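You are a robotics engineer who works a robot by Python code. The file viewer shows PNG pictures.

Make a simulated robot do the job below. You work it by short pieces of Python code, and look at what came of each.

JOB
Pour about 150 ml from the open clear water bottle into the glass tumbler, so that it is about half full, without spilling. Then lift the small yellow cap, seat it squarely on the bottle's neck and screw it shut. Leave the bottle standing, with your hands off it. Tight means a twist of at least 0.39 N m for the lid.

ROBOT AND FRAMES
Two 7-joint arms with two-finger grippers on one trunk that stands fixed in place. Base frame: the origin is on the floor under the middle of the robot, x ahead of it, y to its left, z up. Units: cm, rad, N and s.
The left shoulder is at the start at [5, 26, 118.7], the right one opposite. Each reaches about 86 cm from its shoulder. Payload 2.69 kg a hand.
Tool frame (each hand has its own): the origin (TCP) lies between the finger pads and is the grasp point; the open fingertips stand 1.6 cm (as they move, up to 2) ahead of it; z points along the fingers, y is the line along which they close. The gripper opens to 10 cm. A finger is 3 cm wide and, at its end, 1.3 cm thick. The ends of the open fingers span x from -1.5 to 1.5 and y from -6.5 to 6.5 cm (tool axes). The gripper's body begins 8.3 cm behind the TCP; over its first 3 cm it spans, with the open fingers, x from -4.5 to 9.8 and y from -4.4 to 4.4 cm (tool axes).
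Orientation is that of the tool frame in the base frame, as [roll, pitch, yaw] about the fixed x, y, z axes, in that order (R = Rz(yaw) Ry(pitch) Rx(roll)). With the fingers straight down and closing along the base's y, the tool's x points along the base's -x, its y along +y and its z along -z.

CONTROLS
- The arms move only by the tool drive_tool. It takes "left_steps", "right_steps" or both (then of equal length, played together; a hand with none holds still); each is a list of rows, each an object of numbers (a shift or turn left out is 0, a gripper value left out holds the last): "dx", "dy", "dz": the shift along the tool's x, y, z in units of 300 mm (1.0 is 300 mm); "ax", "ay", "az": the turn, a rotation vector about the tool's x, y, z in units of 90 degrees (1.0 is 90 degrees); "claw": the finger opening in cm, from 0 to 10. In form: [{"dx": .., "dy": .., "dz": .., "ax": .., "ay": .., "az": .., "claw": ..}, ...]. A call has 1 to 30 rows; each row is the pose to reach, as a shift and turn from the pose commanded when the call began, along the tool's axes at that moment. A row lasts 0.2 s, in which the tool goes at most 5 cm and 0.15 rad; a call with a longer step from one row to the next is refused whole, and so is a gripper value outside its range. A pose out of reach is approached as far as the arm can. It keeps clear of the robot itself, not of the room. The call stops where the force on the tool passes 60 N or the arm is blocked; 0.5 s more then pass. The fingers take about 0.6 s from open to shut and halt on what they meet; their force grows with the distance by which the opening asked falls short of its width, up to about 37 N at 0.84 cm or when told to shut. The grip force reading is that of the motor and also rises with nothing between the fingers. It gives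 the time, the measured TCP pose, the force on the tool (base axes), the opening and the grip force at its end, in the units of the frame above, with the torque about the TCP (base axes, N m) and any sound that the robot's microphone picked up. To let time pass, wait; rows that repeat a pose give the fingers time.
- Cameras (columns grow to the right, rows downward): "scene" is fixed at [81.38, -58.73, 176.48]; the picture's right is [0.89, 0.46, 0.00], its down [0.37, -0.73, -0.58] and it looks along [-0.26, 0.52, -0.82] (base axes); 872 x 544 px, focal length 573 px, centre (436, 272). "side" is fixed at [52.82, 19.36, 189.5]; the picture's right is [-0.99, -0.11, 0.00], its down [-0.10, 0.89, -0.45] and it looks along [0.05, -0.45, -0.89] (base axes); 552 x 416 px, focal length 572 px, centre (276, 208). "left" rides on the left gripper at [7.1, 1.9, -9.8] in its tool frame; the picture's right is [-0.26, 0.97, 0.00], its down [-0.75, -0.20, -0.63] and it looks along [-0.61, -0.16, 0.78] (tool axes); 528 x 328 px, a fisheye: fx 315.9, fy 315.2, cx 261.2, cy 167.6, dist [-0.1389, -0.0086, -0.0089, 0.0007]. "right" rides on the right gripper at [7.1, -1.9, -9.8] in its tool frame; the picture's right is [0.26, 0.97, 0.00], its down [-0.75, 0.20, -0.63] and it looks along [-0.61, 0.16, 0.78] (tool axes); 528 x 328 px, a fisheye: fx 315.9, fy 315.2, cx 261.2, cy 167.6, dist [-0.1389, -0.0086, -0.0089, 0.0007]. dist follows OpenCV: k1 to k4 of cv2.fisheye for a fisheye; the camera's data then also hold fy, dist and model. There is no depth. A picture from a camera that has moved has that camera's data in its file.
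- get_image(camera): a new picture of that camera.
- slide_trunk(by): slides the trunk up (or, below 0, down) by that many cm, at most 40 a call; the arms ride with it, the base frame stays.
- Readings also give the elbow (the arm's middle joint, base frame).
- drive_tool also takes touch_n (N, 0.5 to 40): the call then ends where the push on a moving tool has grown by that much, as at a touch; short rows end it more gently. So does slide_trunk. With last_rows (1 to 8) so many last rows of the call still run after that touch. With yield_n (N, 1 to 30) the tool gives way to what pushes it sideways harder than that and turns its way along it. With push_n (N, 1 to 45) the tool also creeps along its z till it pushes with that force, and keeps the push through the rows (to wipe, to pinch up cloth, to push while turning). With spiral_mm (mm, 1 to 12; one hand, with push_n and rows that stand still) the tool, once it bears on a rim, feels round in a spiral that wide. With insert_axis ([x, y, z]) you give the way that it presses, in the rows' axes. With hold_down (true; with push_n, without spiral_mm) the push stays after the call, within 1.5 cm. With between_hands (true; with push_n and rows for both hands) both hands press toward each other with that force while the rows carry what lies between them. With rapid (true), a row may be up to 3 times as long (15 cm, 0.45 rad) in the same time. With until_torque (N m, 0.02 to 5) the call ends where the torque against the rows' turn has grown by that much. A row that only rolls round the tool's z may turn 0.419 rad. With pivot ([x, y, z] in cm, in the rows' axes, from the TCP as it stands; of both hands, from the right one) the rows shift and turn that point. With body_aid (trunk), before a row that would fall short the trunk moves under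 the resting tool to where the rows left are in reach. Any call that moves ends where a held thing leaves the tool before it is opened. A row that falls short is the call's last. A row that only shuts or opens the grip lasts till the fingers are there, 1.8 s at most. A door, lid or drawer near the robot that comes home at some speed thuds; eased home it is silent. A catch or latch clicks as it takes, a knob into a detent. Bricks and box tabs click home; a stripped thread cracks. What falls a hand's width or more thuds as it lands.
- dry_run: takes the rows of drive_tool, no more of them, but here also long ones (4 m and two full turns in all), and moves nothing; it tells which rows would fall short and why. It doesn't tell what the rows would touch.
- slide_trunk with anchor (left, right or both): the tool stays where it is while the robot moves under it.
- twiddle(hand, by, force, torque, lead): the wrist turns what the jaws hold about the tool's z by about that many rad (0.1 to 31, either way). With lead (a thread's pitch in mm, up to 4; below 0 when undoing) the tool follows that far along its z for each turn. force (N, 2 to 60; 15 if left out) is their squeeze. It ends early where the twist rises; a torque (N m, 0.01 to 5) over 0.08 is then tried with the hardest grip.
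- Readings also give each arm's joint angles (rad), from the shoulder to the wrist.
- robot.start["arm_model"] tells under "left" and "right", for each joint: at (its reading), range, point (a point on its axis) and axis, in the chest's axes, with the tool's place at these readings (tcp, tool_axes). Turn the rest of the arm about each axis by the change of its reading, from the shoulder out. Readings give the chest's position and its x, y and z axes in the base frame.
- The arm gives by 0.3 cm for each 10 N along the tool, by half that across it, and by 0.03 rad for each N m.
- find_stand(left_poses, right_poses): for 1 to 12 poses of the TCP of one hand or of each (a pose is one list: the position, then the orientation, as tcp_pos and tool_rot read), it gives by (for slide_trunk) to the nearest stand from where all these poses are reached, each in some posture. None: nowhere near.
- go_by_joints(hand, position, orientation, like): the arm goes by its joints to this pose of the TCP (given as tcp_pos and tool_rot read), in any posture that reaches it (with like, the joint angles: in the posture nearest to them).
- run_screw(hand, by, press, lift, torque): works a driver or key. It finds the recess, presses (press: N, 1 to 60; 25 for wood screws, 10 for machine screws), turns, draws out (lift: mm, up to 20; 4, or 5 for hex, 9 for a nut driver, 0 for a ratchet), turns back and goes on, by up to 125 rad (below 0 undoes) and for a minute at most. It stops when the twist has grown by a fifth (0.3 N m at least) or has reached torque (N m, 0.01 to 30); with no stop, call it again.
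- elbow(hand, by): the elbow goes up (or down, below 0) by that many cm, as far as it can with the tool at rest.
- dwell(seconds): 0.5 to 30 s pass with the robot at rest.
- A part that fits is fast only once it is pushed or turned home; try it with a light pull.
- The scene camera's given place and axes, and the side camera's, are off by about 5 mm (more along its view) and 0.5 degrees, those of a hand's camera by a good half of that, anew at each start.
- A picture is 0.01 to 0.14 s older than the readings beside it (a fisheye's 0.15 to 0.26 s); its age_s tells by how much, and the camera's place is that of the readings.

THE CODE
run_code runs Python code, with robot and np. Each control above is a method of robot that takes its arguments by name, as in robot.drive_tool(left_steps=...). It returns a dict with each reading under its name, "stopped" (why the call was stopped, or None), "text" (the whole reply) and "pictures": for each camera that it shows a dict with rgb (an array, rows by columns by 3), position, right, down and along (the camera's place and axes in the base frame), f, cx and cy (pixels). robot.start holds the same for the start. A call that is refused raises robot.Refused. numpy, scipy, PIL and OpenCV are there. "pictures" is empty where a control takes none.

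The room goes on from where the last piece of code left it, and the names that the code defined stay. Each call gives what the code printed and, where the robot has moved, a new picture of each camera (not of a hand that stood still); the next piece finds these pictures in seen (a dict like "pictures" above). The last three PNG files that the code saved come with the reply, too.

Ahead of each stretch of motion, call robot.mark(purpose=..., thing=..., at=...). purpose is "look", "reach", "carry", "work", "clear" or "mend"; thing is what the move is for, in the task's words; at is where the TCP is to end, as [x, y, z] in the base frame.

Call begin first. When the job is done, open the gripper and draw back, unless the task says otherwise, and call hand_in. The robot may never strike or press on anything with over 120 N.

Request:
begin()

```text
The code runs in /workdir/runs/start0.
t: 0.0
left_tcp_pos: [47.49, 10.61, 122.01]
left_tool_rot: [-3.14, -0.001, -3.141]
left_contact_force: [0.2, 0.2, -0.6]
left_moment: [-0.03, -0.01, -0.04]
left_opening: 9.98
left_gripper_force: 0.0
left_joint angles: [2.241, 0.396, -1.801, 1.461, -0.969, 1.688, -2.114]
left_elbow: [29.68, 36.8, 137.79]
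right_tcp_pos: [36.9, -24.97, 123.99]
right_tool_rot: [-3.14, 0.001, 3.14]
right_contact_force: [0.0, -0.7, -0.5]
right_moment: [0.02, 0.03, -0.04]
right_opening: 10.0
right_gripper_force: 0.1
right_joint angles: [2.077, 0.897, -1.356, 1.908, -1.026, 2.011, -1.97]
right_elbow: [24.12, -50.84, 129.74]
trunk travel left (down, up): [-24.5, 7.8]
chest position: [-0.01, 0.03, 118.68]
chest axes: [[1.0, -0.0002, 0.0], [0.0002, 1.0, 0.0], [0.0, 0.0, 1.0]]
at 0 s; pictures: scene, right, left, side
```

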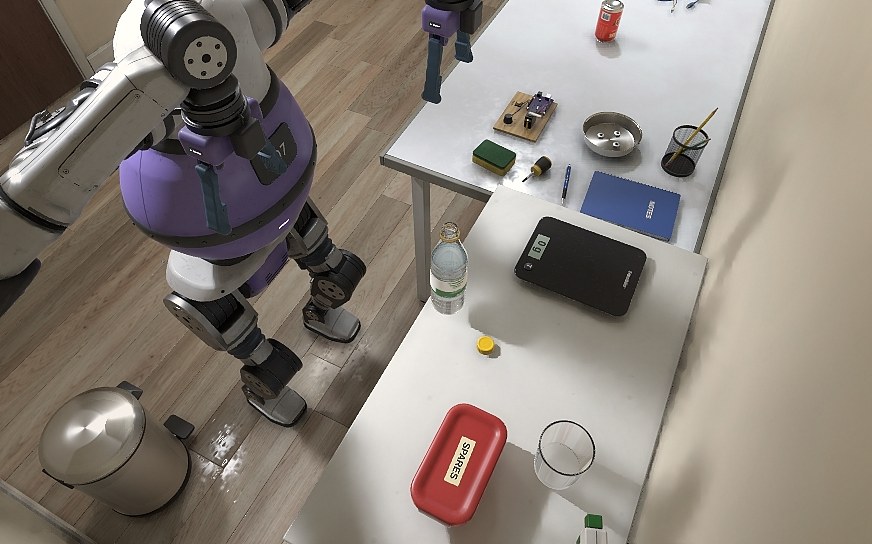

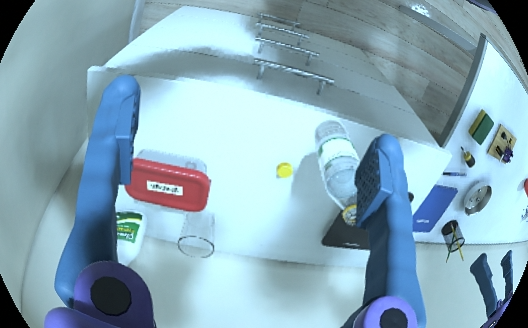

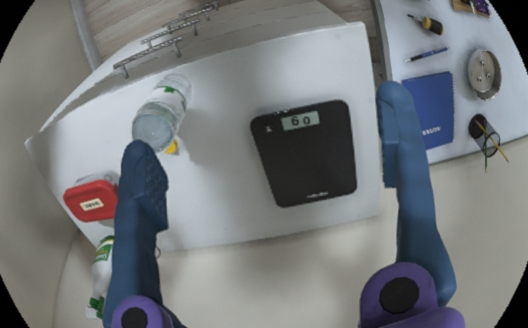

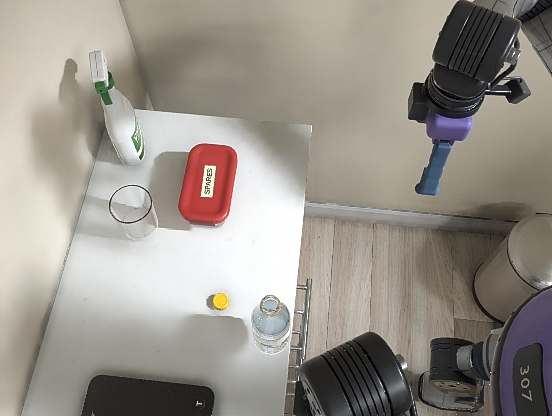

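```python
from PIL import Image
import cv2, json
S=robot.start
print(S.keys())
P=S['pictures']
for k,p in P.items():
    print(k,{a:(b if a!='rgb' else b.shape) for a,b in p.items()})
print(json.dumps(S['arm_model'],default=str))
def crop(p,box,s,name):
    im=Image.fromarray(p['rgb'] if isinstance(p,dict) else p).crop(box)
    im=im.resize((int(im.width*s),int(im.height*s)),Image.BICUBIC); im.save(name)
crop(P['scene'],(400,200,540,370),7,'a.png')
crop(P['side'],(190,270,320,370),8,'b.png')
crop(P['scene'],(510,400,630,510),8,'c.png')
```

```text
dict_keys(['stopped', 'text', 't', 'left_tcp_pos', 'left_tool_rot', 'left_contact_force', 'left_moment', 'left_opening', 'left_gripper_force', 'left_joint angles', 'left_elbow', 'right_tcp_pos', 'right_tool_rot', 'right_contact_force', 'right_moment', 'right_opening', 'right_gripper_force', 'right_joint angles', 'right_elbow', 'trunk travel left (down, up)', 'chest position', 'chest axes', 'pictures', 'arm_model'])
scene {'position': array([ 81.38, -58.73, 176.48]), 'right': array([0.8894, 0.4571, 0.    ]), 'down': array([ 0.3727, -0.7251, -0.5791]), 'along': array([-0.2647,  0.515 , -0.8153]), 'f': 573.4, 'cx': 436.0, 'cy': 272.0, 'age_s': 0.082, 'rgb': (544, 872, 3)}
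right {'position': array([ 29.79, -26.84, 133.51]), 'right': array([-2.565e-01,  9.666e-01, -1.000e-04]), 'down': array([0.7503, 0.1992, 0.6303]), 'along': array([ 0.6093,  0.1616, -0.7763]), 'f': 315.9, 'cx': 261.2, 'cy': 167.6, 'fy': 315.2, 'dist': array([-0.1389, -0.0086, -0.0089,  0.0007]), 'model': 'fisheye', 'age_s': 0.181, 'rgb': (328, 528, 3)}
left {'position': array([ 40.42,  12.47, 131.93]), 'right': array([ 0.2589,  0.9659, -0.0012]), 'down': array([ 0.7503, -0.2003,  0.6301]), 'along': array([ 0.6083, -0.164 , -0.7765]), 'f': 315.9, 'cx': 261.2, 'cy': 167.6, 'fy': 315.2, 'dist': array([-0.1389, -0.0086, -0.0089,  0.0007]), 'model': 'fisheye', 'age_s': 0.249, 'rgb': (328, 528, 3)}
side {'position': array([ 52.82,  19.36, 189.5 ]), 'right': array([-0.9943, -0.1068,  0.    ]), 'down': array([-0.0954,  0.888 , -0.4499]), 'along': array([ 0.0481, -0.4473, -0.8931]), 'f': 571.5, 'cx': 276.0, 'cy': 208.0, 'age_s': 0.108, 'rgb': (416, 552, 3)}
{"left": {"at": [2.2403, 0.39549, -1.80083, 1.46084, -0.96779, 1.68756, -2.11307], "range": [[-1.15192, 2.96706], [-0.40143, 2.56563], [-2.56563, 2.56563], [0.03491, 2.51327], [-2.86234, 2.86234], [-2.00713, 2.00713], [-3.00197, 3.00197]], "point": [[5.0, 19.14, 0.0], [5.0, 26.0, 0.0], [12.16, 29.81, 5.67], [29.75, 36.91, 19.01], [36.34, 29.16, 21.33], [47.49, 10.65, 23.86], [47.49, 10.65, 18.36]], "axis": [[0.0, -1.0, 0.0], [-0.6207, 0.0, 0.7841], [-0.7236, -0.3852, -0.5728], [0.5354, 0.2104, -0.8179], [-0.5124, 0.8508, -0.1165], [0.8566, 0.5159, 0.0002], [-0.0002, 0.0, 1.0]], "slides": [false, false, false, false, false, false, false], "tcp": [47.49, 10.65, 3.36], "tool_axes": [[-1.0, 0.0002, -0.0002], [0.0002, 1.0, 0.0], [0.0002, 0.0, -1.0]]}, "right": {"at": [2.07729, 0.8971, -1.35664, 1.9073, -1.02573, 2.00992, -1.9703], "range":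 [[-1.15192, 2.96706], [-0.40143, 2.56563], [-2.56563, 2.56563], [0.03491, 2.51327], [-2.86234, 2.86234], [-2.00713, 2.00713], [-3.00197, 3.00197]], "point": [[5.0, -19.14, 0.0], [5.0, -26.0, 0.0], [10.4, -33.74, 3.0], [24.13, -50.57, 11.1], [29.15, -43.11, 16.39], [36.83, -24.97, 25.64], [36.83, -24.97, 20.14]], "axis": [[0.0, -1.0, 0.0], [0.4852, 0.0, -0.8744], [0.5456, -0.7815, 0.3027], [-0.6193, -0.1326, 0.7739], [0.3528, 0.8336, 0.4251], [-0.9209, 0.3898, -0.0001], [0.0001, -0.0001, -1.0]], "slides": [false, false, false, false, false, false, false], "tcp": [36.83, -24.97, 5.14], "tool_axes": [[-1.0, 0.0009, -0.0001], [0.0009, 1.0, -0.0001], [0.0001, -0.0001, -1.0]]}}
at 0 s; pictures: a.png, b.png, c.png
```

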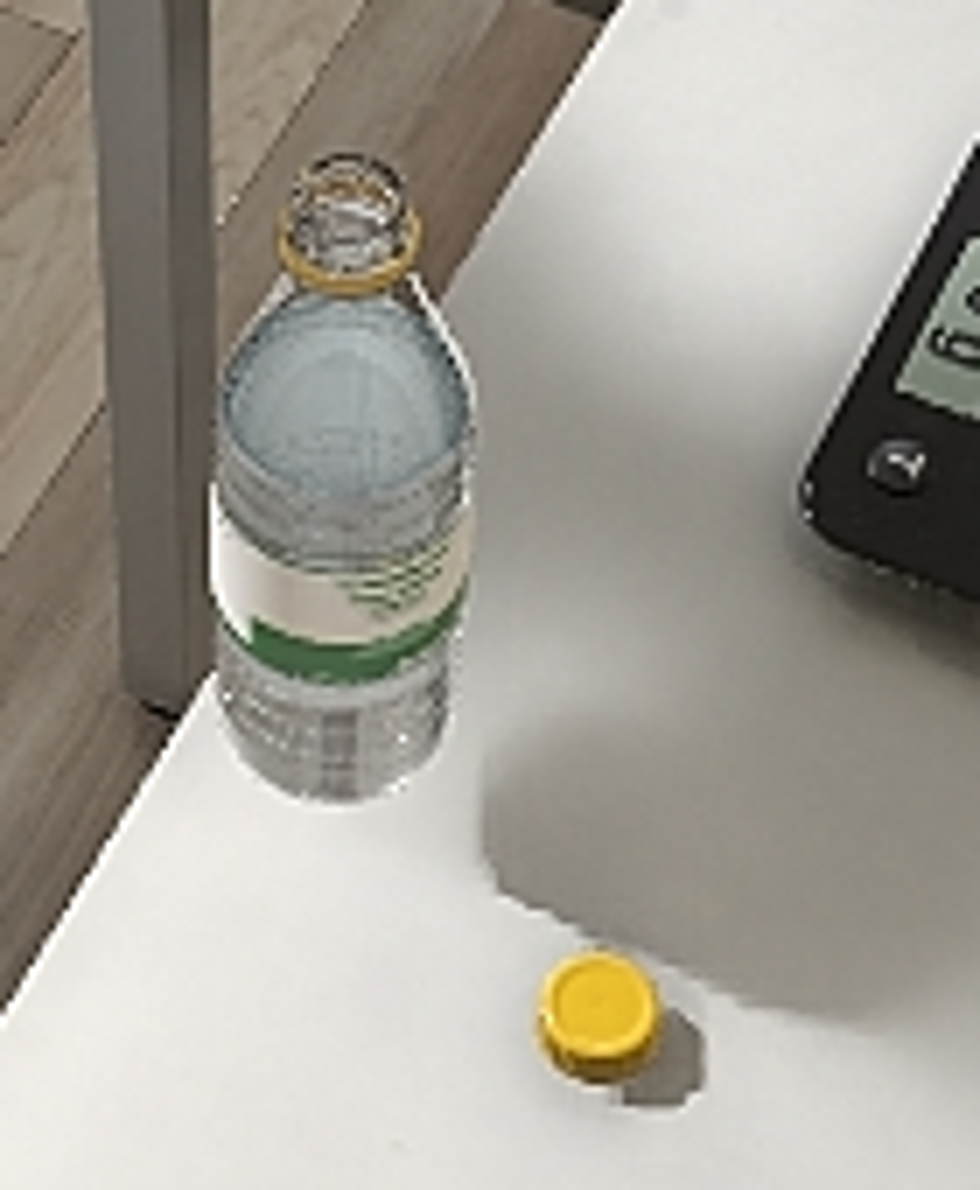

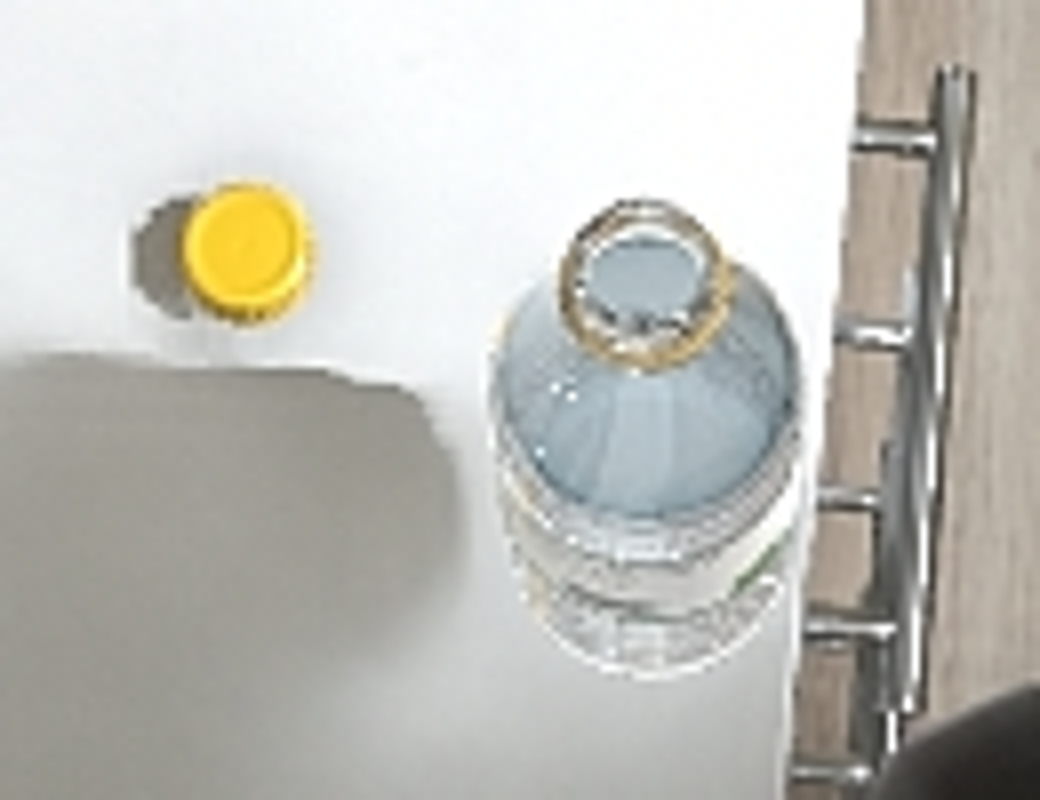

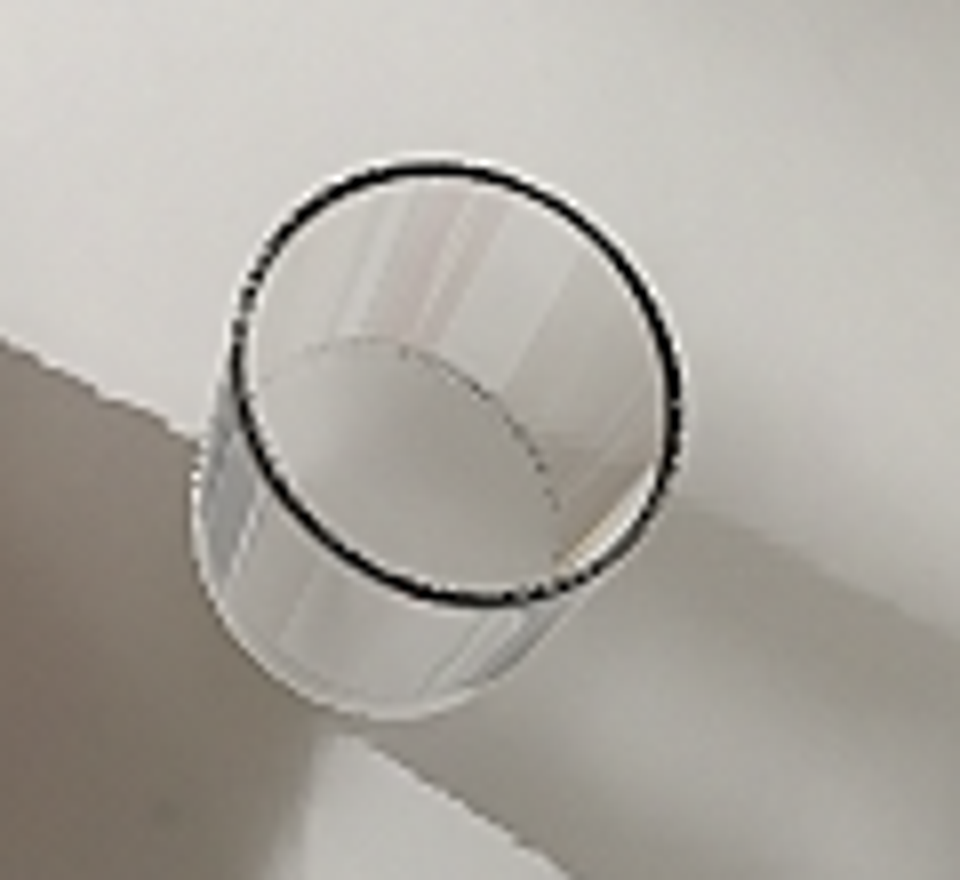

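```python
from scipy.spatial.transform import Rotation as Rot
from scipy.optimize import least_squares
def ray(p,u,v):
    if p.get('model')=='fisheye':
        K=np.array([[p['f'],0,p['cx']],[0,p['fy'],p['cy']],[0,0,1.]])
        x,y=cv2.fisheye.undistortPoints(np.array([[[u,v]]],float),K,np.array(p['dist'],float))[0,0]
    else:
        x,y=(u-p['cx'])/p['f'],(v-p['cy'])/p['f']
    d=p['along']+x*p['right']+y*p['down']
    return np.array(p['position'],float),d/np.linalg.norm(d)
def proj(p,X):
    X=np.atleast_2d(np.array(X,float))-p['position']
    x,y,z=X@p['right'],X@p['down'],X@p['along']
    if p.get('model')=='fisheye':
        r=np.hypot(x,y)+1e-12; th=np.arctan2(r,z); k=p['dist']
        td=th*(1+k[0]*th**2+k[1]*th**4+k[2]*th**6+k[3]*th**8)
        return np.c_[p['cx']+p['f']*td*x/r,p['cy']+p['fy']*td*y/r]
    return np.c_[p['cx']+p['f']*x/z,p['cy']+p['f']*y/z]
def tri(obs):
    A=np.zeros((3,3));b=np.zeros(3);rs=[]
    for p,u,v in obs:
        o,d=ray(p,u,v);M=np.eye(3)-np.outer(d,d);A+=M;b+=M@o;rs.append((o,M))
    X=np.linalg.solve(A,b)
    return X.round(2),[round(float(np.linalg.norm(M@(X-o))),2) for o,M in rs]
def onz(p,u,v,z):
    o,d=ray(p,u,v);return (o+d*(z-o[2])/d[2]).round(2)
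crop(P['side'],(80,130,260,260),6,'a.png')
crop(P['right'],(100,100,400,280),4,'b.png')
crop(P['left'],(60,50,260,260),5,'c.png')
print('cap',tri([(P['scene'],400+598/7,200+1002/7),(P['side'],190+245/8,270+245/8)]))
print('mouth',tri([(P['scene'],400+351/7,200+200/7),(P['side'],190+643/8,270+262/8)]))
print('ring',tri([(P['scene'],400+350/7,200+238/7),(P['side'],190+646/8,270+290/8)]))
print('glass rim',tri([(P['scene'],510+457/8,400+384/8),(P['side'],130.5,204)]))
print('table corner',tri([(P['scene'],284,538),(P['side'],312,125)]))
```

```text
cap (array([ 66.79, -11.77,  86.62]), [0.24, 0.24])
mouth (array([ 56.63,  -6.17, 106.62]), [0.22, 0.22])
ring (array([ 56.58,  -6.08, 105.15]), [0.23, 0.23])
glass rim (array([ 85.42, -26.08,  94.47]), [0.36, 0.36])
table corner (array([ 53.2 , -54.05,  84.88]), [0.51, 0.51])
at 0 s; pictures: a.png, b.png, c.png
```

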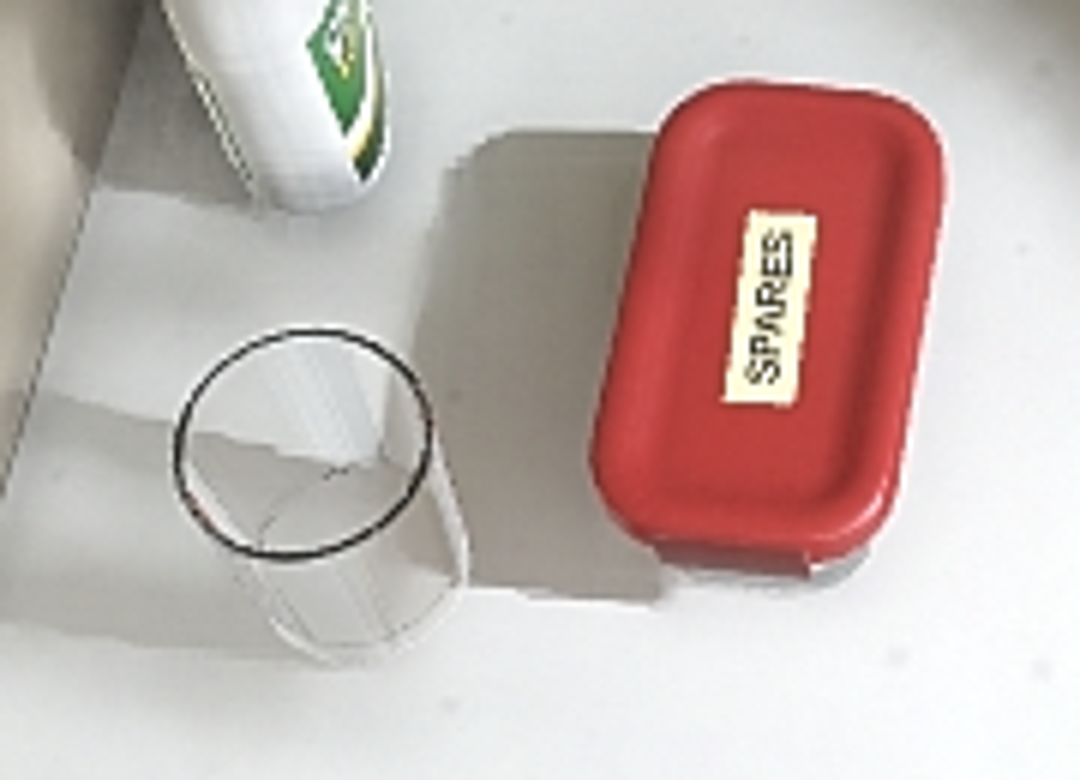

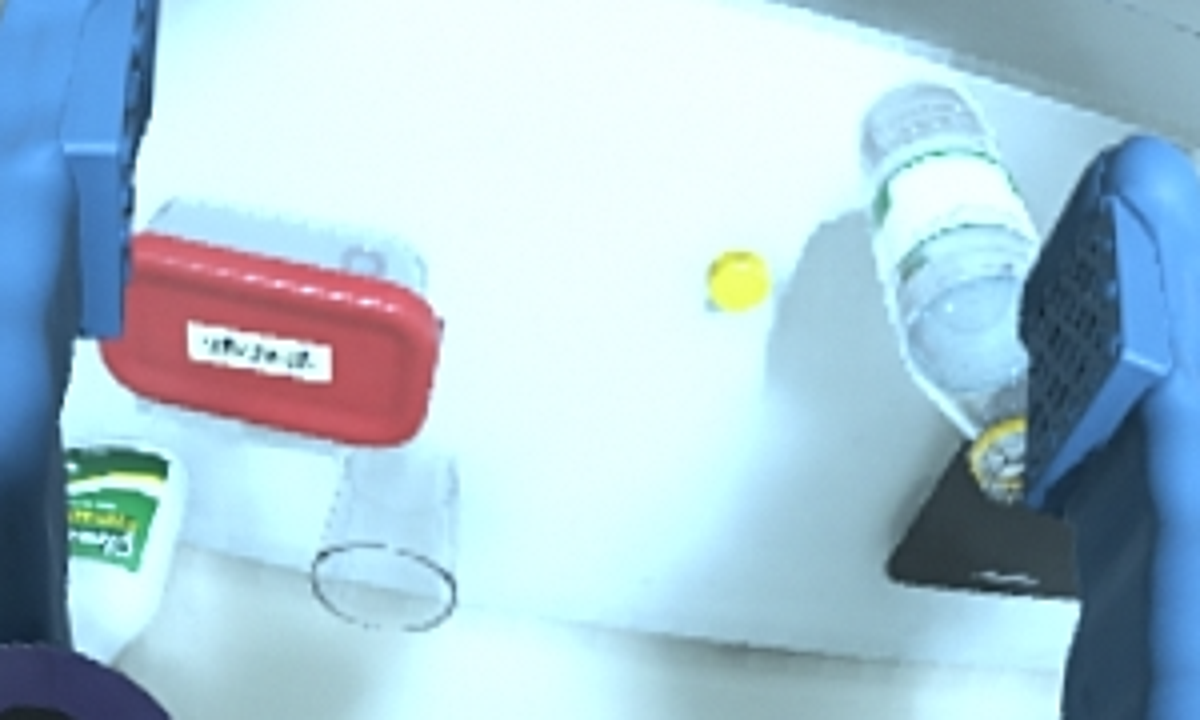

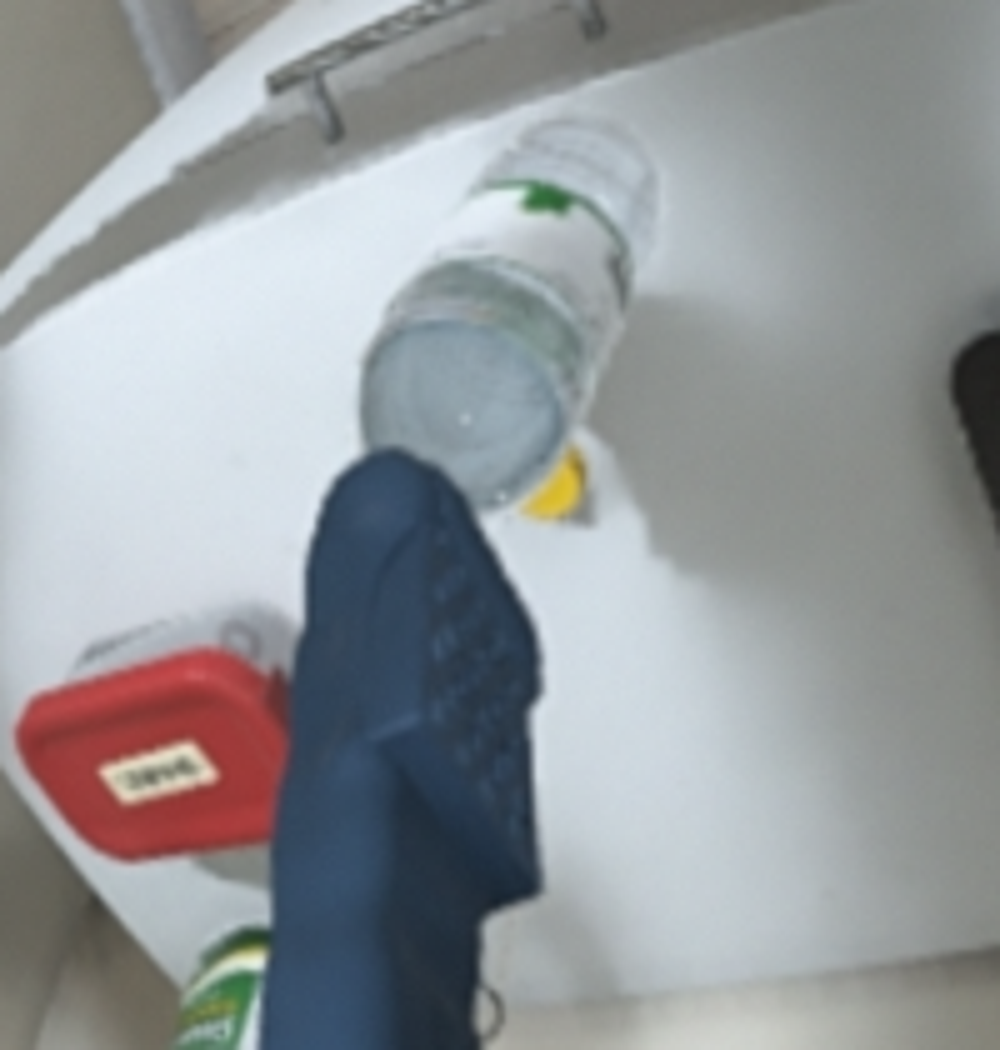

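```python
from PIL import ImageDraw
def tile(items,name,s=8,h=20,cols=5):
    W=2*h*s; rows=(len(items)+cols-1)//cols
    out=Image.new('RGB',(W*cols,W*rows))
    for i,(p,u,v,lab) in enumerate(items):
        u0,v0=int(round(u))-h,int(round(v))-h
        im=Image.fromarray(p['rgb']).crop((u0,v0,u0+2*h,v0+2*h)).resize((W,W),Image.BICUBIC)
        d=ImageDraw.Draw(im);x,y=(u-u0)*s,(v-v0)*s
        d.line([x-10,y,x-3,y],fill='magenta');d.line([x+3,y,x+10,y],fill='magenta');d.line([x,y-10,x,y-3],fill='magenta');d.line([x,y+3,x,y+10],fill='magenta')
        d.text((3,3),f'{lab} {u:.1f},{v:.1f}',fill='red')
        out.paste(im,((i%cols)*W,(i//cols)*W))
    out.save(name)
G={'cornerFR':[53.2,-54.05,84.9],'cornerFL':onz(P['scene'],499,184,85),'cornerBL':onz(P['scene'],708,257,85),
 'label':tri([(P['scene'],461,462),(P['side'],208.3,181.3)])[0],'T':tri([(P['scene'],528,266),(P['side'],200,403)])[0]}
print(G)
it=[]
for c in ['scene','side','right','left']:
    for k,X in G.items():
        u,v=proj(P[c],X)[0]; it.append((P[c],u,v,c+' '+k))
tile(it,'a.png')
```

```text
{'cornerFR': [53.2, -54.05, 84.9], 'cornerFL': array([53.15, 26.46, 85.  ]), 'cornerBL': array([98.24, 27.11, 85.  ]), 'label': array([ 72.35, -34.01,  91.5 ]), 'T': array([67.38,  6.73, 87.5 ])}
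at 0 s; pictures: a.png
```

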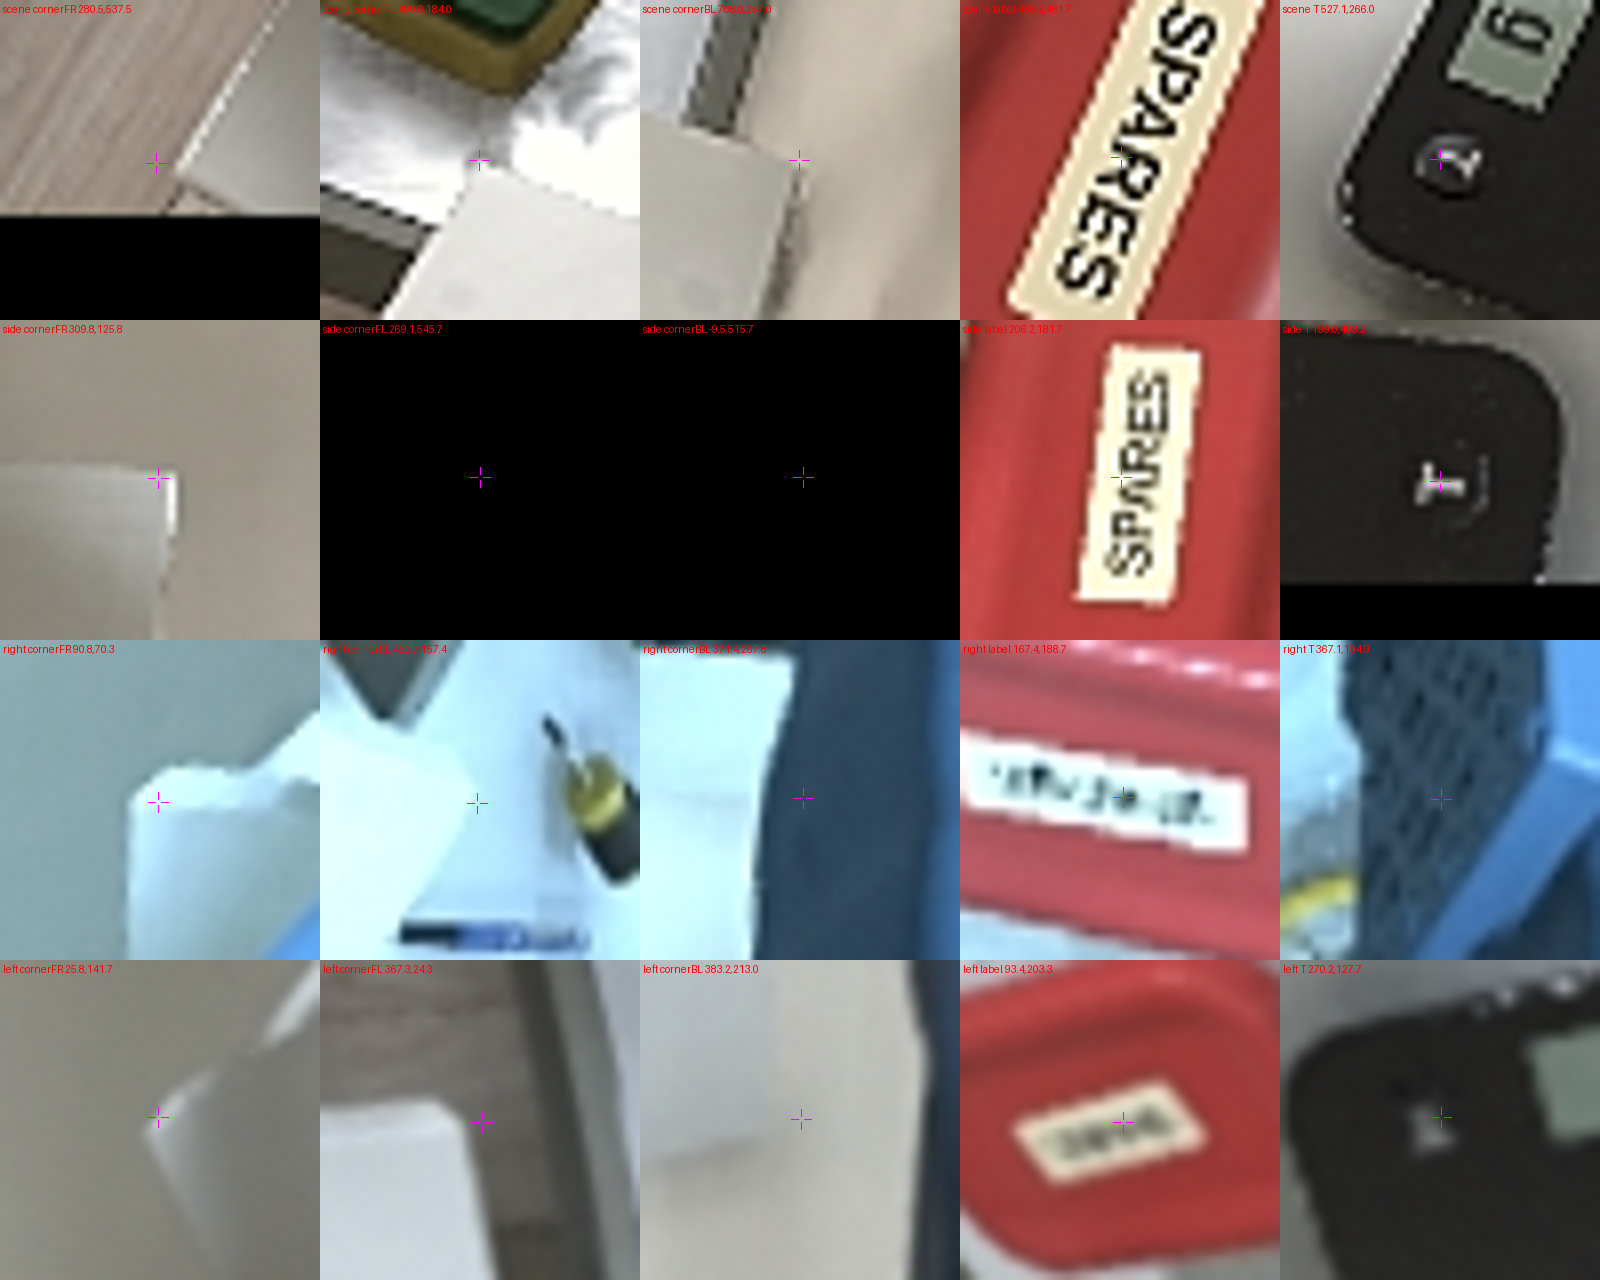

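```python
from scipy import ndimage as ndi
def blob(p,u,v,fn,h=30):
    u0,v0=int(u)-h,int(v)-h
    a=p['rgb'][v0:v0+2*h,u0:u0+2*h].astype(float)
    m=ndi.binary_fill_holes(fn(a)); l,n=ndi.label(m); k=l[h,h]
    yy,xx=np.nonzero(l==k); return (u0+xx.mean()+.5,v0+yy.mean()+.5,len(xx))
lab={}
for c,(u,v),t in [('scene',(461,462),130),('side',(208,181),150),('right',(165,188),160),('left',(92,204),110)]:
    lab[c]=blob(P[c],u,v,lambda a:a[...,1]>t); print(c,lab[c])
dis={}
for c,(u,v),t in [('scene',(540,246),85),('left',(301,121),70)]:
    dis[c]=blob(P[c],u,v,lambda a:a[...,1]>t); print(c,dis[c])
OBS={'FR':{'scene':(283.0,538.4),'side':(312.2,125.2),'right':(87.3,70.6),'left':(24.2,143.3)},
'FL':{'scene':(499,184.3),'right':(452.4,156.4),'left':(364.8,24.0)},
'BL':{'scene':(708,257.3),'left':(380.3,215.2)},
'lab':{c:lab[c][:2] for c in lab},'dis':{c:dis[c][:2] for c in dis},
'T':{'scene':(529,266.3),'side':(199.3,403.8),'left':(269,129.3)},
'cap':{'scene':(485.4,343.1),'side':(220.6,300.6),'right':(284.5,171.5)},
'rim':{'scene':(567.1,448),'side':(130.8,204),'right':(196,246.8)},
'ring':{'scene':(450,234),'side':(270.75,306.25)}}
def adj(p,d):
    q=dict(p);R=Rot.from_rotvec(d[3:]).as_matrix()
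    B=np.c_[p['right'],p['down'],p['along']]; B2=B@R
    q['position']=p['position']+B@d[:3];q['right'],q['down'],q['along']=B2.T
    if p.get('model')=='fisheye': q['cx']=p['cx']+.5;q['cy']=p['cy']+.5
    return q
cams=['scene','side','right','left'];names=list(OBS)
X0=np.array([tri([(P[c],*uv) for c,uv in OBS[n].items()])[0] for n in names])
sig=np.array([[.3,.3,.6,.005,.005,.005]]*2+[[.18,.18,.3,.003,.003,.003]]*2)
def res(x):
    D=x[:24].reshape(4,6);X=x[24:].reshape(-1,3);Q={c:adj(P[c],D[i]) for i,c in enumerate(cams)};r=[]
    for j,n in enumerate(names):
        for c,uv in OBS[n].items(): r+=list((proj(Q[c],X[j])[0]-uv)/(0.9 if n in('FR','FL','BL','T') else .4))
    r+=list((D/sig).ravel()); r+=[(X[0,2]-X[1,2])/.05,(X[0,2]-X[2,2])/.05]
    return np.array(r)
s=least_squares(res,np.r_[np.zeros(24),X0.ravel()])
D=dict(zip(cams,s.x[:24].reshape(4,6)));print(s.cost,{c:D[c].round(4) for c in D})
cov=np.sqrt(np.diag(np.linalg.inv(s.jac.T@s.jac)))
for j,n in enumerate(names):print(n,s.x[24+3*j:27+3*j].round(2),cov[24+3*j:27+3*j].round(2))
Q={c:adj(P[c],D[c]) for c in cams}
```

```text
scene (np.float64(459.96866485013624), np.float64(461.28610354223434), 734)
side (np.float64(208.45821727019498), np.float64(181.43871866295265), 359)
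right (np.float64(165.01975683890578), np.float64(188.18693009118542), 329)
left (np.float64(91.78282828282829), np.float64(204.58585858585857), 198)
scene (np.float64(539.0940594059406), np.float64(246.82343234323432), 303)
left (np.float64(300.75742574257424), np.float64(120.75148514851486), 505)
6.763949874385865 {'scene': array([-0.2458,  0.1059, -0.2836, -0.0013, -0.0028,  0.0038]), 'side': array([-0.0182, -0.0881, -0.1023,  0.0032, -0.0018, -0.0052]), 'right': array([ 0.0932,  0.0913,  0.0074, -0.0021,  0.0012,  0.0011]), 'left': array([-3.200e-03, -4.570e-02,  1.713e-01,  7.000e-04,  1.000e-04,
       -7.000e-04])}
FR [ 53.17 -54.61  85.27] [0.23 0.31 0.38]
FL [52.9  25.78 85.26] [0.23 0.3  0.38]
BL [97.91 26.04 85.27] [0.42 0.34 0.38]
lab [ 72.22 -34.42  91.7 ] [0.25 0.21 0.32]
dis [67.37 11.86 87.1 ] [0.25 0.2  0.37]
T [67.44  6.43 87.36] [0.26 0.2  0.41]
cap [ 66.68 -12.24  86.51] [0.24 0.17 0.36]
rim [ 85.41 -26.5   94.38] [0.29 0.19 0.31]
ring [ 56.51  -6.5  105.2 ] [0.19 0.17 0.29]
at 0 s; pictures: none, as the robot has not moved
```

```python
def circ(c,r,n=72,ax=None):
    t=np.linspace(0,2*np.pi,n+1)
    if ax is None: e1,e2=np.array([1,0,0.]),np.array([0,1,0.])
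    else:
        ax=np.array(ax,float);e1=np.cross(ax,[0.3,0.5,0.81]);e1/=np.linalg.norm(e1);e2=np.cross(ax,e1)
    return np.array(c)+r*(np.outer(np.cos(t),e1)+np.outer(np.sin(t),e2))
def over(p,box,s,curves,name=None,cols=('red','lime','blue','magenta','cyan','orange')):
    im=Image.fromarray(p['rgb']).crop(box);im=im.resize((int(im.width*s),int(im.height*s)),Image.BICUBIC)
    d=ImageDraw.Draw(im)
    for i,C in enumerate(curves):
        uv=(proj(p,C)-box[:2])*s
        for x,y in uv: d.ellipse([x-.8,y-.8,x+.8,y+.8],fill=cols[i%len(cols)])
    if name: im.save(name)
    return im
def hcat(ims,name):
    o=Image.new('RGB',(sum(i.width for i in ims),max(i.height for i in ims)));x=0
    for i in ims:o.paste(i,(x,0));x+=i.width
    o.save(name)
ZT=85.1
bx,by=56.51,-6.5
cs=[circ([bx,by,z],r) for z,r in [(85.6,3.1),(91,3.25),(96,3.25),(100.6,3.1),(105.2,1.65),(106.7,1.3)]]
hcat([over(Q['scene'],(420,210,480,325),9,cs),over(Q['side'],(240,280,305,365),11,cs)],'a.png')
hcat([over(Q['right'],(300,110,380,235),8,cs),over(Q['left'],(115,60,205,185),8,cs)],'b.png')
gx,gy=85.41,-26.5
gs=[circ([gx,gy,z],r) for z,r in [(94.4,4.0),(85.2,3.6),(86.1,3.4)]]
hcat([over(Q['scene'],(525,410,605,500),9,gs),over(Q['side'],(100,175,170,250),11,gs)],'c.png')
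```

```text
at 0 s; pictures: a.png, b.png, c.png
```

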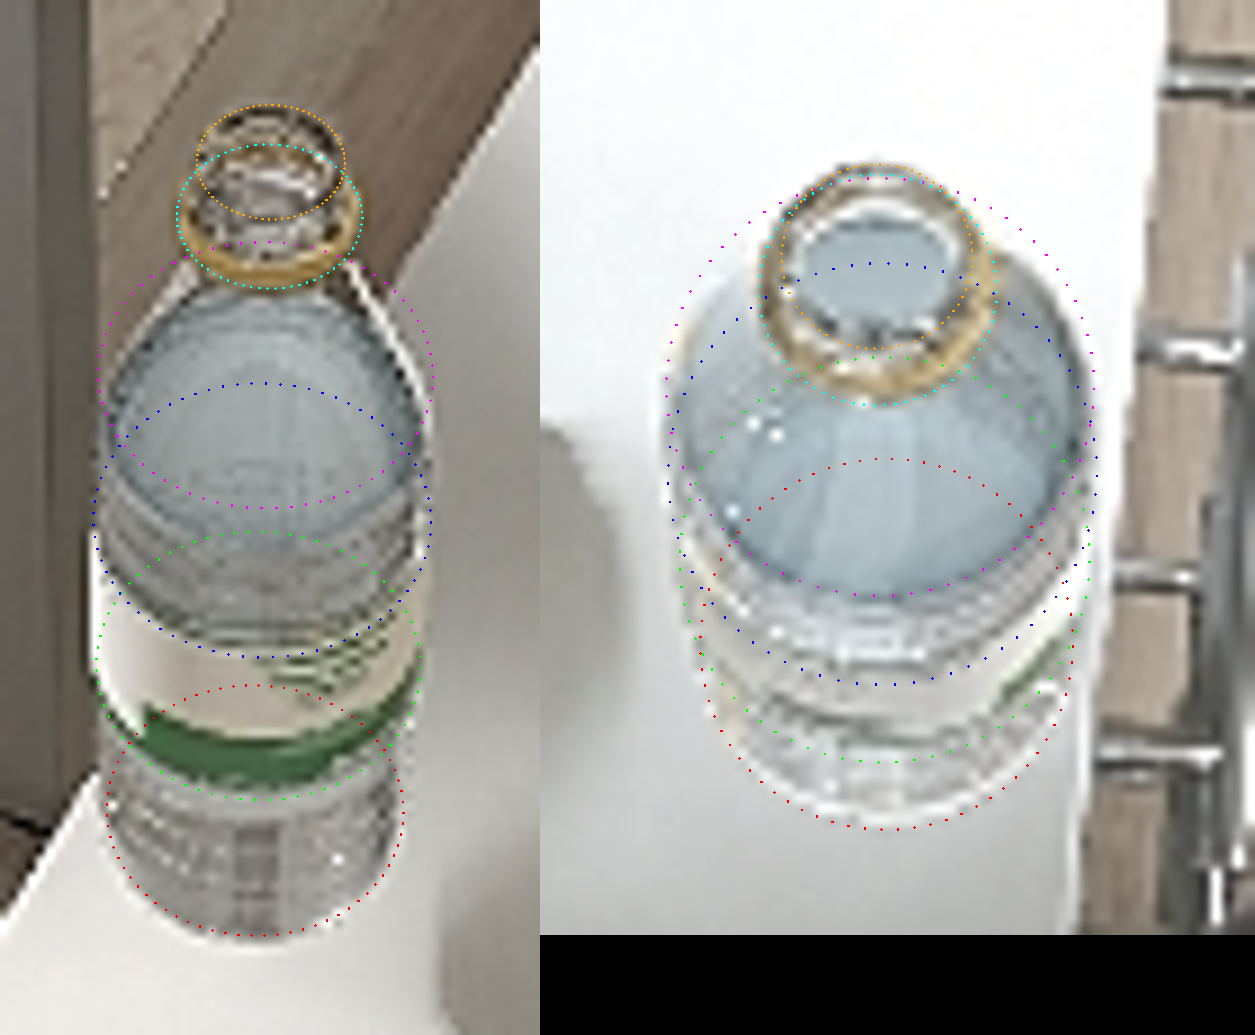

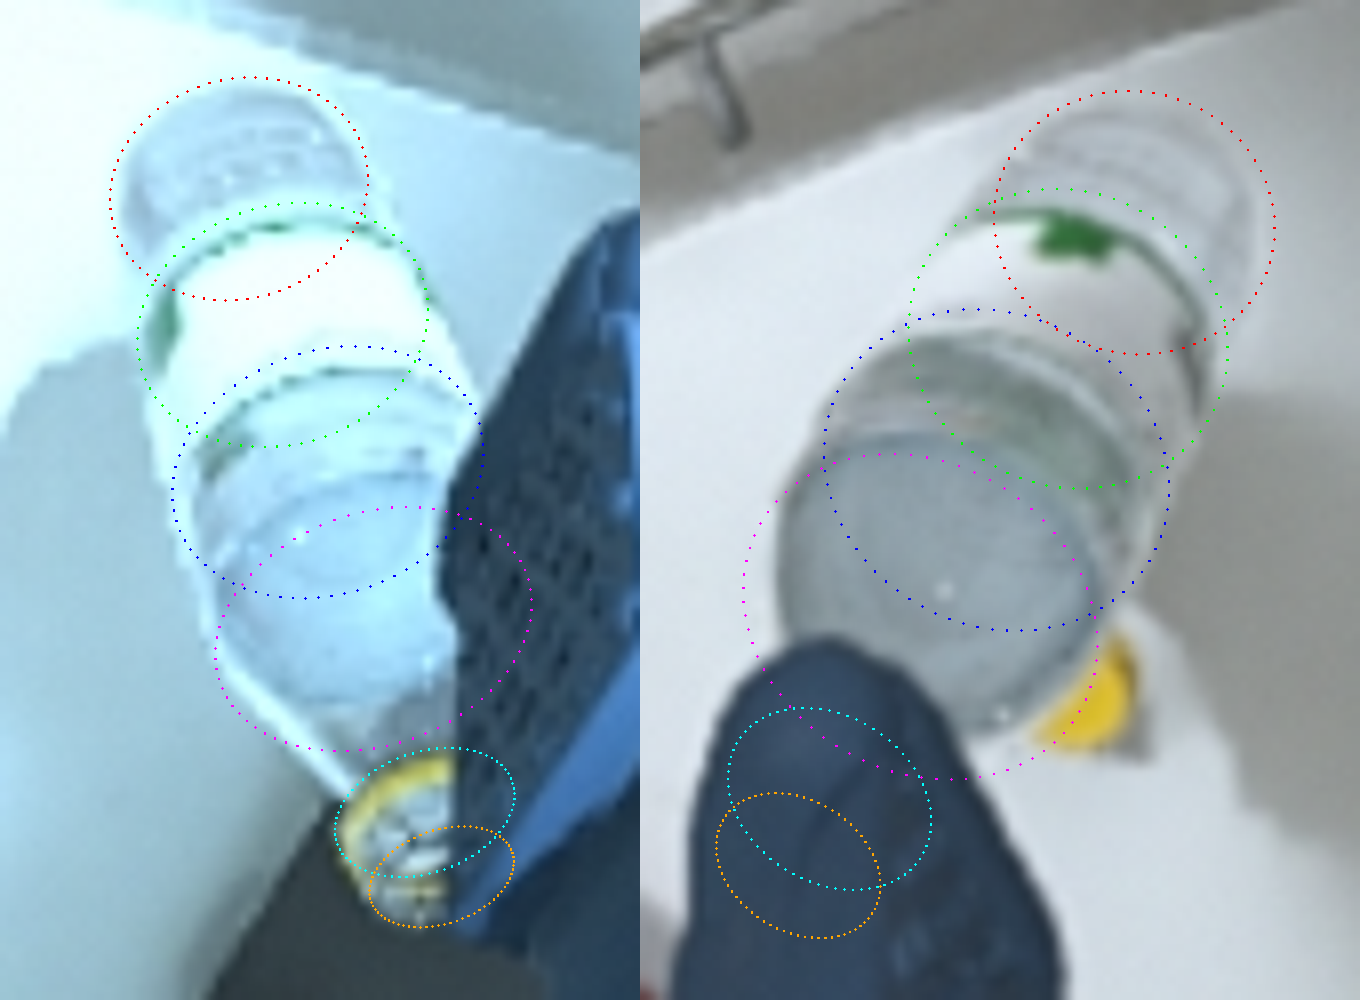

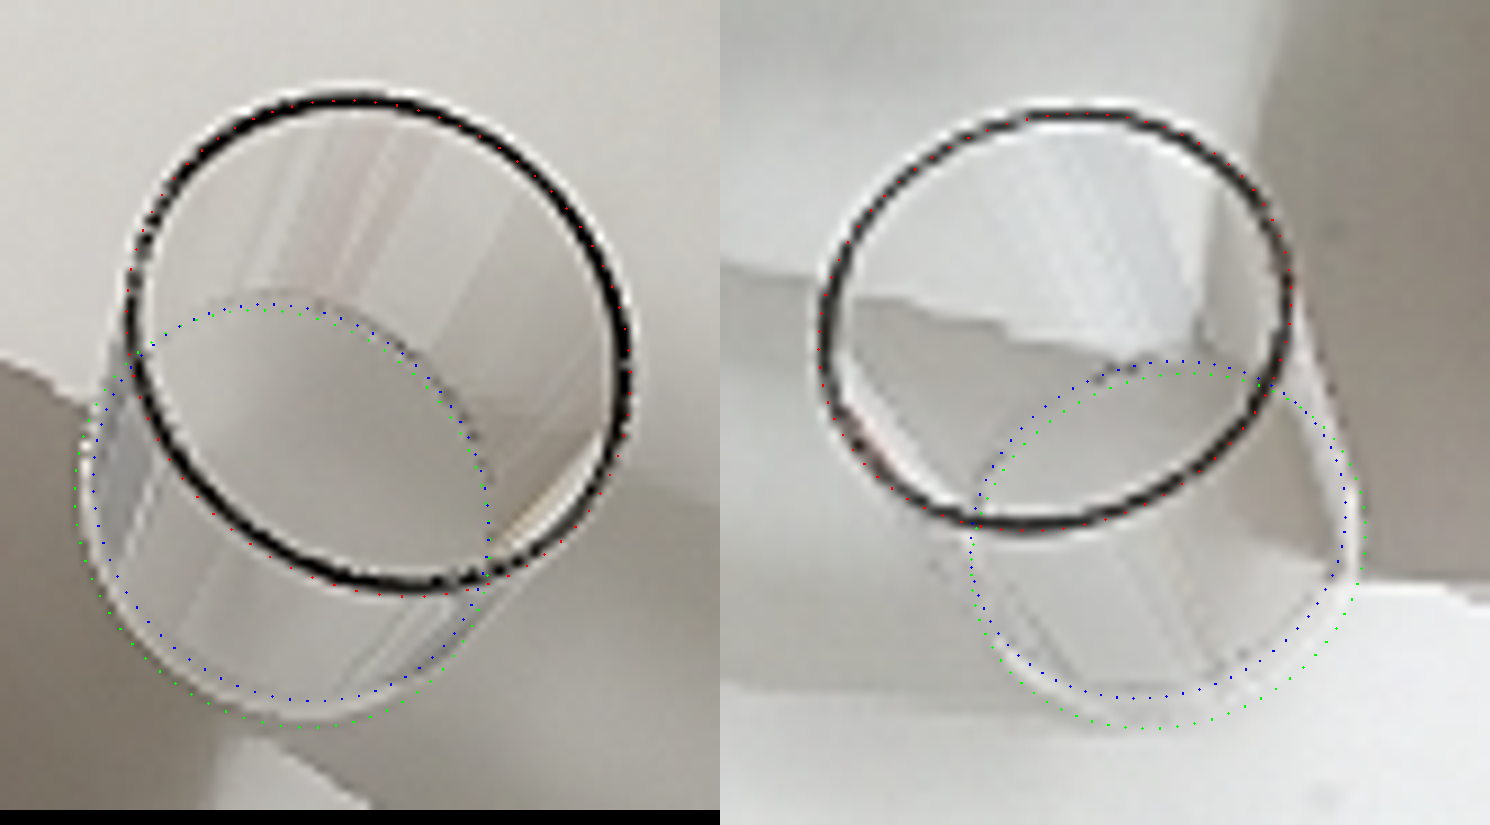

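```python
AM=S['arm_model']
def fk(h,q,full=False):
    m=AM[h];R=np.eye(3);t=np.zeros(3);pts=[]
    for i in range(7):
        a=np.array(m['axis'][i]);a/=np.linalg.norm(a);p=np.array(m['point'][i])
        pts.append(R@p+t)
        Ri=Rot.from_rotvec(a*(q[i]-m['at'][i])).as_matrix()
        t=R@(p-Ri@p)+t;R=R@Ri
    T=R@np.array(m['tcp'])+t;A=R@np.array(m['tool_axes']).T
    return (T,A,np.array(pts)) if full else (T,A)
def ik(h,pos,R,q0,cz=118.68,w=0.02):
    rg=np.array(AM[h]['range']);pos=np.array(pos)-[0,0,cz]
    def f(q):
        T,A=fk(h,q);return np.r_[(T-pos),30*Rot.from_matrix(A.T@R).as_rotvec(),w*(q-q0)]
    s=least_squares(f,np.clip(q0,rg[:,0]+.03,rg[:,1]-.03),bounds=(rg[:,0]+.02,rg[:,1]-.02))
    return s.x,np.linalg.norm(s.fun[:6])
def Rside(yaw,pitch=0,up=True):
    yaw,pitch=np.radians(yaw),np.radians(pitch)
    z=np.array([np.cos(yaw)*np.cos(pitch),np.sin(yaw)*np.cos(pitch),-np.sin(pitch)])
    x=np.array([0,0,1.])-z*z[2];x/=np.linalg.norm(x);x*=1 if up else -1
    return np.c_[x,np.cross(z,x),z]
def Rdown(xaz):
    a=np.radians(xaz);x=np.array([np.cos(a),np.sin(a),0]);z=np.array([0,0,-1.]);return np.c_[x,np.cross(z,x),z]
def rv(ax,deg): return Rot.from_rotvec(np.array(ax,float)*np.radians(deg)).as_matrix()
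def slerp(R0,R1,s): return R0@Rot.from_rotvec(Rot.from_matrix(R0.T@R1).as_rotvec()*s).as_matrix()
def follow(h,q,poses,cz=118.68,n=8,show=True):
    T,A=fk(h,q);T=T+[0,0,cz]
    for p,R in poses:
        e=0
        for s in np.linspace(0,1,n+1)[1:]:
            q,er=ik(h,T+(np.array(p)-T)*s,slerp(A,R,s),q,cz);e=max(e,er)
        T,A=np.array(p,float),R
        if show: print(np.round(p,1),q.round(2),'err',round(e,2),'elbow',(fk(h,q,True)[2][3]+[0,0,cz]).round(0))
    return q
qR=np.array(S['right_joint angles']);qL=np.array(S['left_joint angles'])
for up in (False,True):
  for yaw in (25,):
    print('up',up,yaw)
    Rg=Rside(yaw,0,up);ax=Rg[:,2];d=np.cross(ax,[0,0,1])
    poses=[([47,-11,96],Rg),([bx,by,94],Rg),([bx+3,by,101],Rg),(np.array([gx,gy,98.5])-13.5*d,rv(ax,85)@Rg)]
    if up: poses=[([42,-20,110],rv([0,1,0],-45)@Rdown(-80))]+poses
    follow('right',qR,poses)
print(fk('right',np.array([0,0,0,1.57,0,0,0.])))
print(fk('left',np.array([0,0,0,1.57,0,0,0.])))
```

```text
up False 25
[ 47 -11  96] [-0.1   0.46 -0.37  2.19 -2.84  0.34 -2.98] err 4.34 elbow [  4. -40.  89.]
[56.5 -6.5 94. ] [ 0.22  0.33 -0.52  1.82 -2.84  0.28 -2.98] err 4.5 elbow [ 13. -36.  88.]
[ 59.5  -6.5 101. ] [ 0.35  0.28 -0.48  1.87 -2.84  0.47 -2.98] err 4.35 elbow [ 18. -34.  89.]
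[ 79.7 -14.3  98.5] [ 0.77  0.01 -0.13  0.94 -1.84  0.36 -2.84] err 1.06 elbow [ 29. -26.  96.]
up True 25
[ 42 -20 110] [ 2.75  0.58 -2.54  2.49 -1.99  0.87 -2.98] err 0.43 elbow [ 17. -43. 144.]
[ 47 -11  96] [ 2.35 -0.38 -2.55  2.49 -2.69  1.68 -2.98] err 15.91 elbow [ 28. -13. 139.]
[56.5 -6.5 94. ] [ 2.32 -0.38 -2.55  2.26 -2.71  1.49 -2.98] err 20.18 elbow [ 28. -13. 138.]
[ 59.5  -6.5 101. ] [ 2.49 -0.38 -2.55  2.25 -2.71  1.36 -2.98] err 19.96 elbow [ 25. -13. 142.]
[ 79.7 -14.3  98.5] [ 1.62  0.24 -2.14  0.8  -2.84  0.08 -2.98] err 18.24 elbow [ 37. -32. 119.]
(array([ 59.50242589, -25.98413328, -35.03716546]), array([[-6.64776945e-04, -1.25356528e-04,  9.99999781e-01],
       [ 1.24832410e-04,  1.00000039e+00,  1.25529473e-04],
       [-1.00000018e+00,  1.24905771e-04, -6.64671009e-04]]))
(array([ 59.50307447,  25.99097532, -35.03776181]), array([[-8.41536669e-04,  1.04602401e-05,  9.99999666e-01],
       [-3.24396395e-05,  1.00000002e+00, -1.04475430e-05],
       [-9.99999685e-01, -3.24484530e-05, -8.41536314e-04]]))
at 0 s; pictures: none, as the robot has not moved
```

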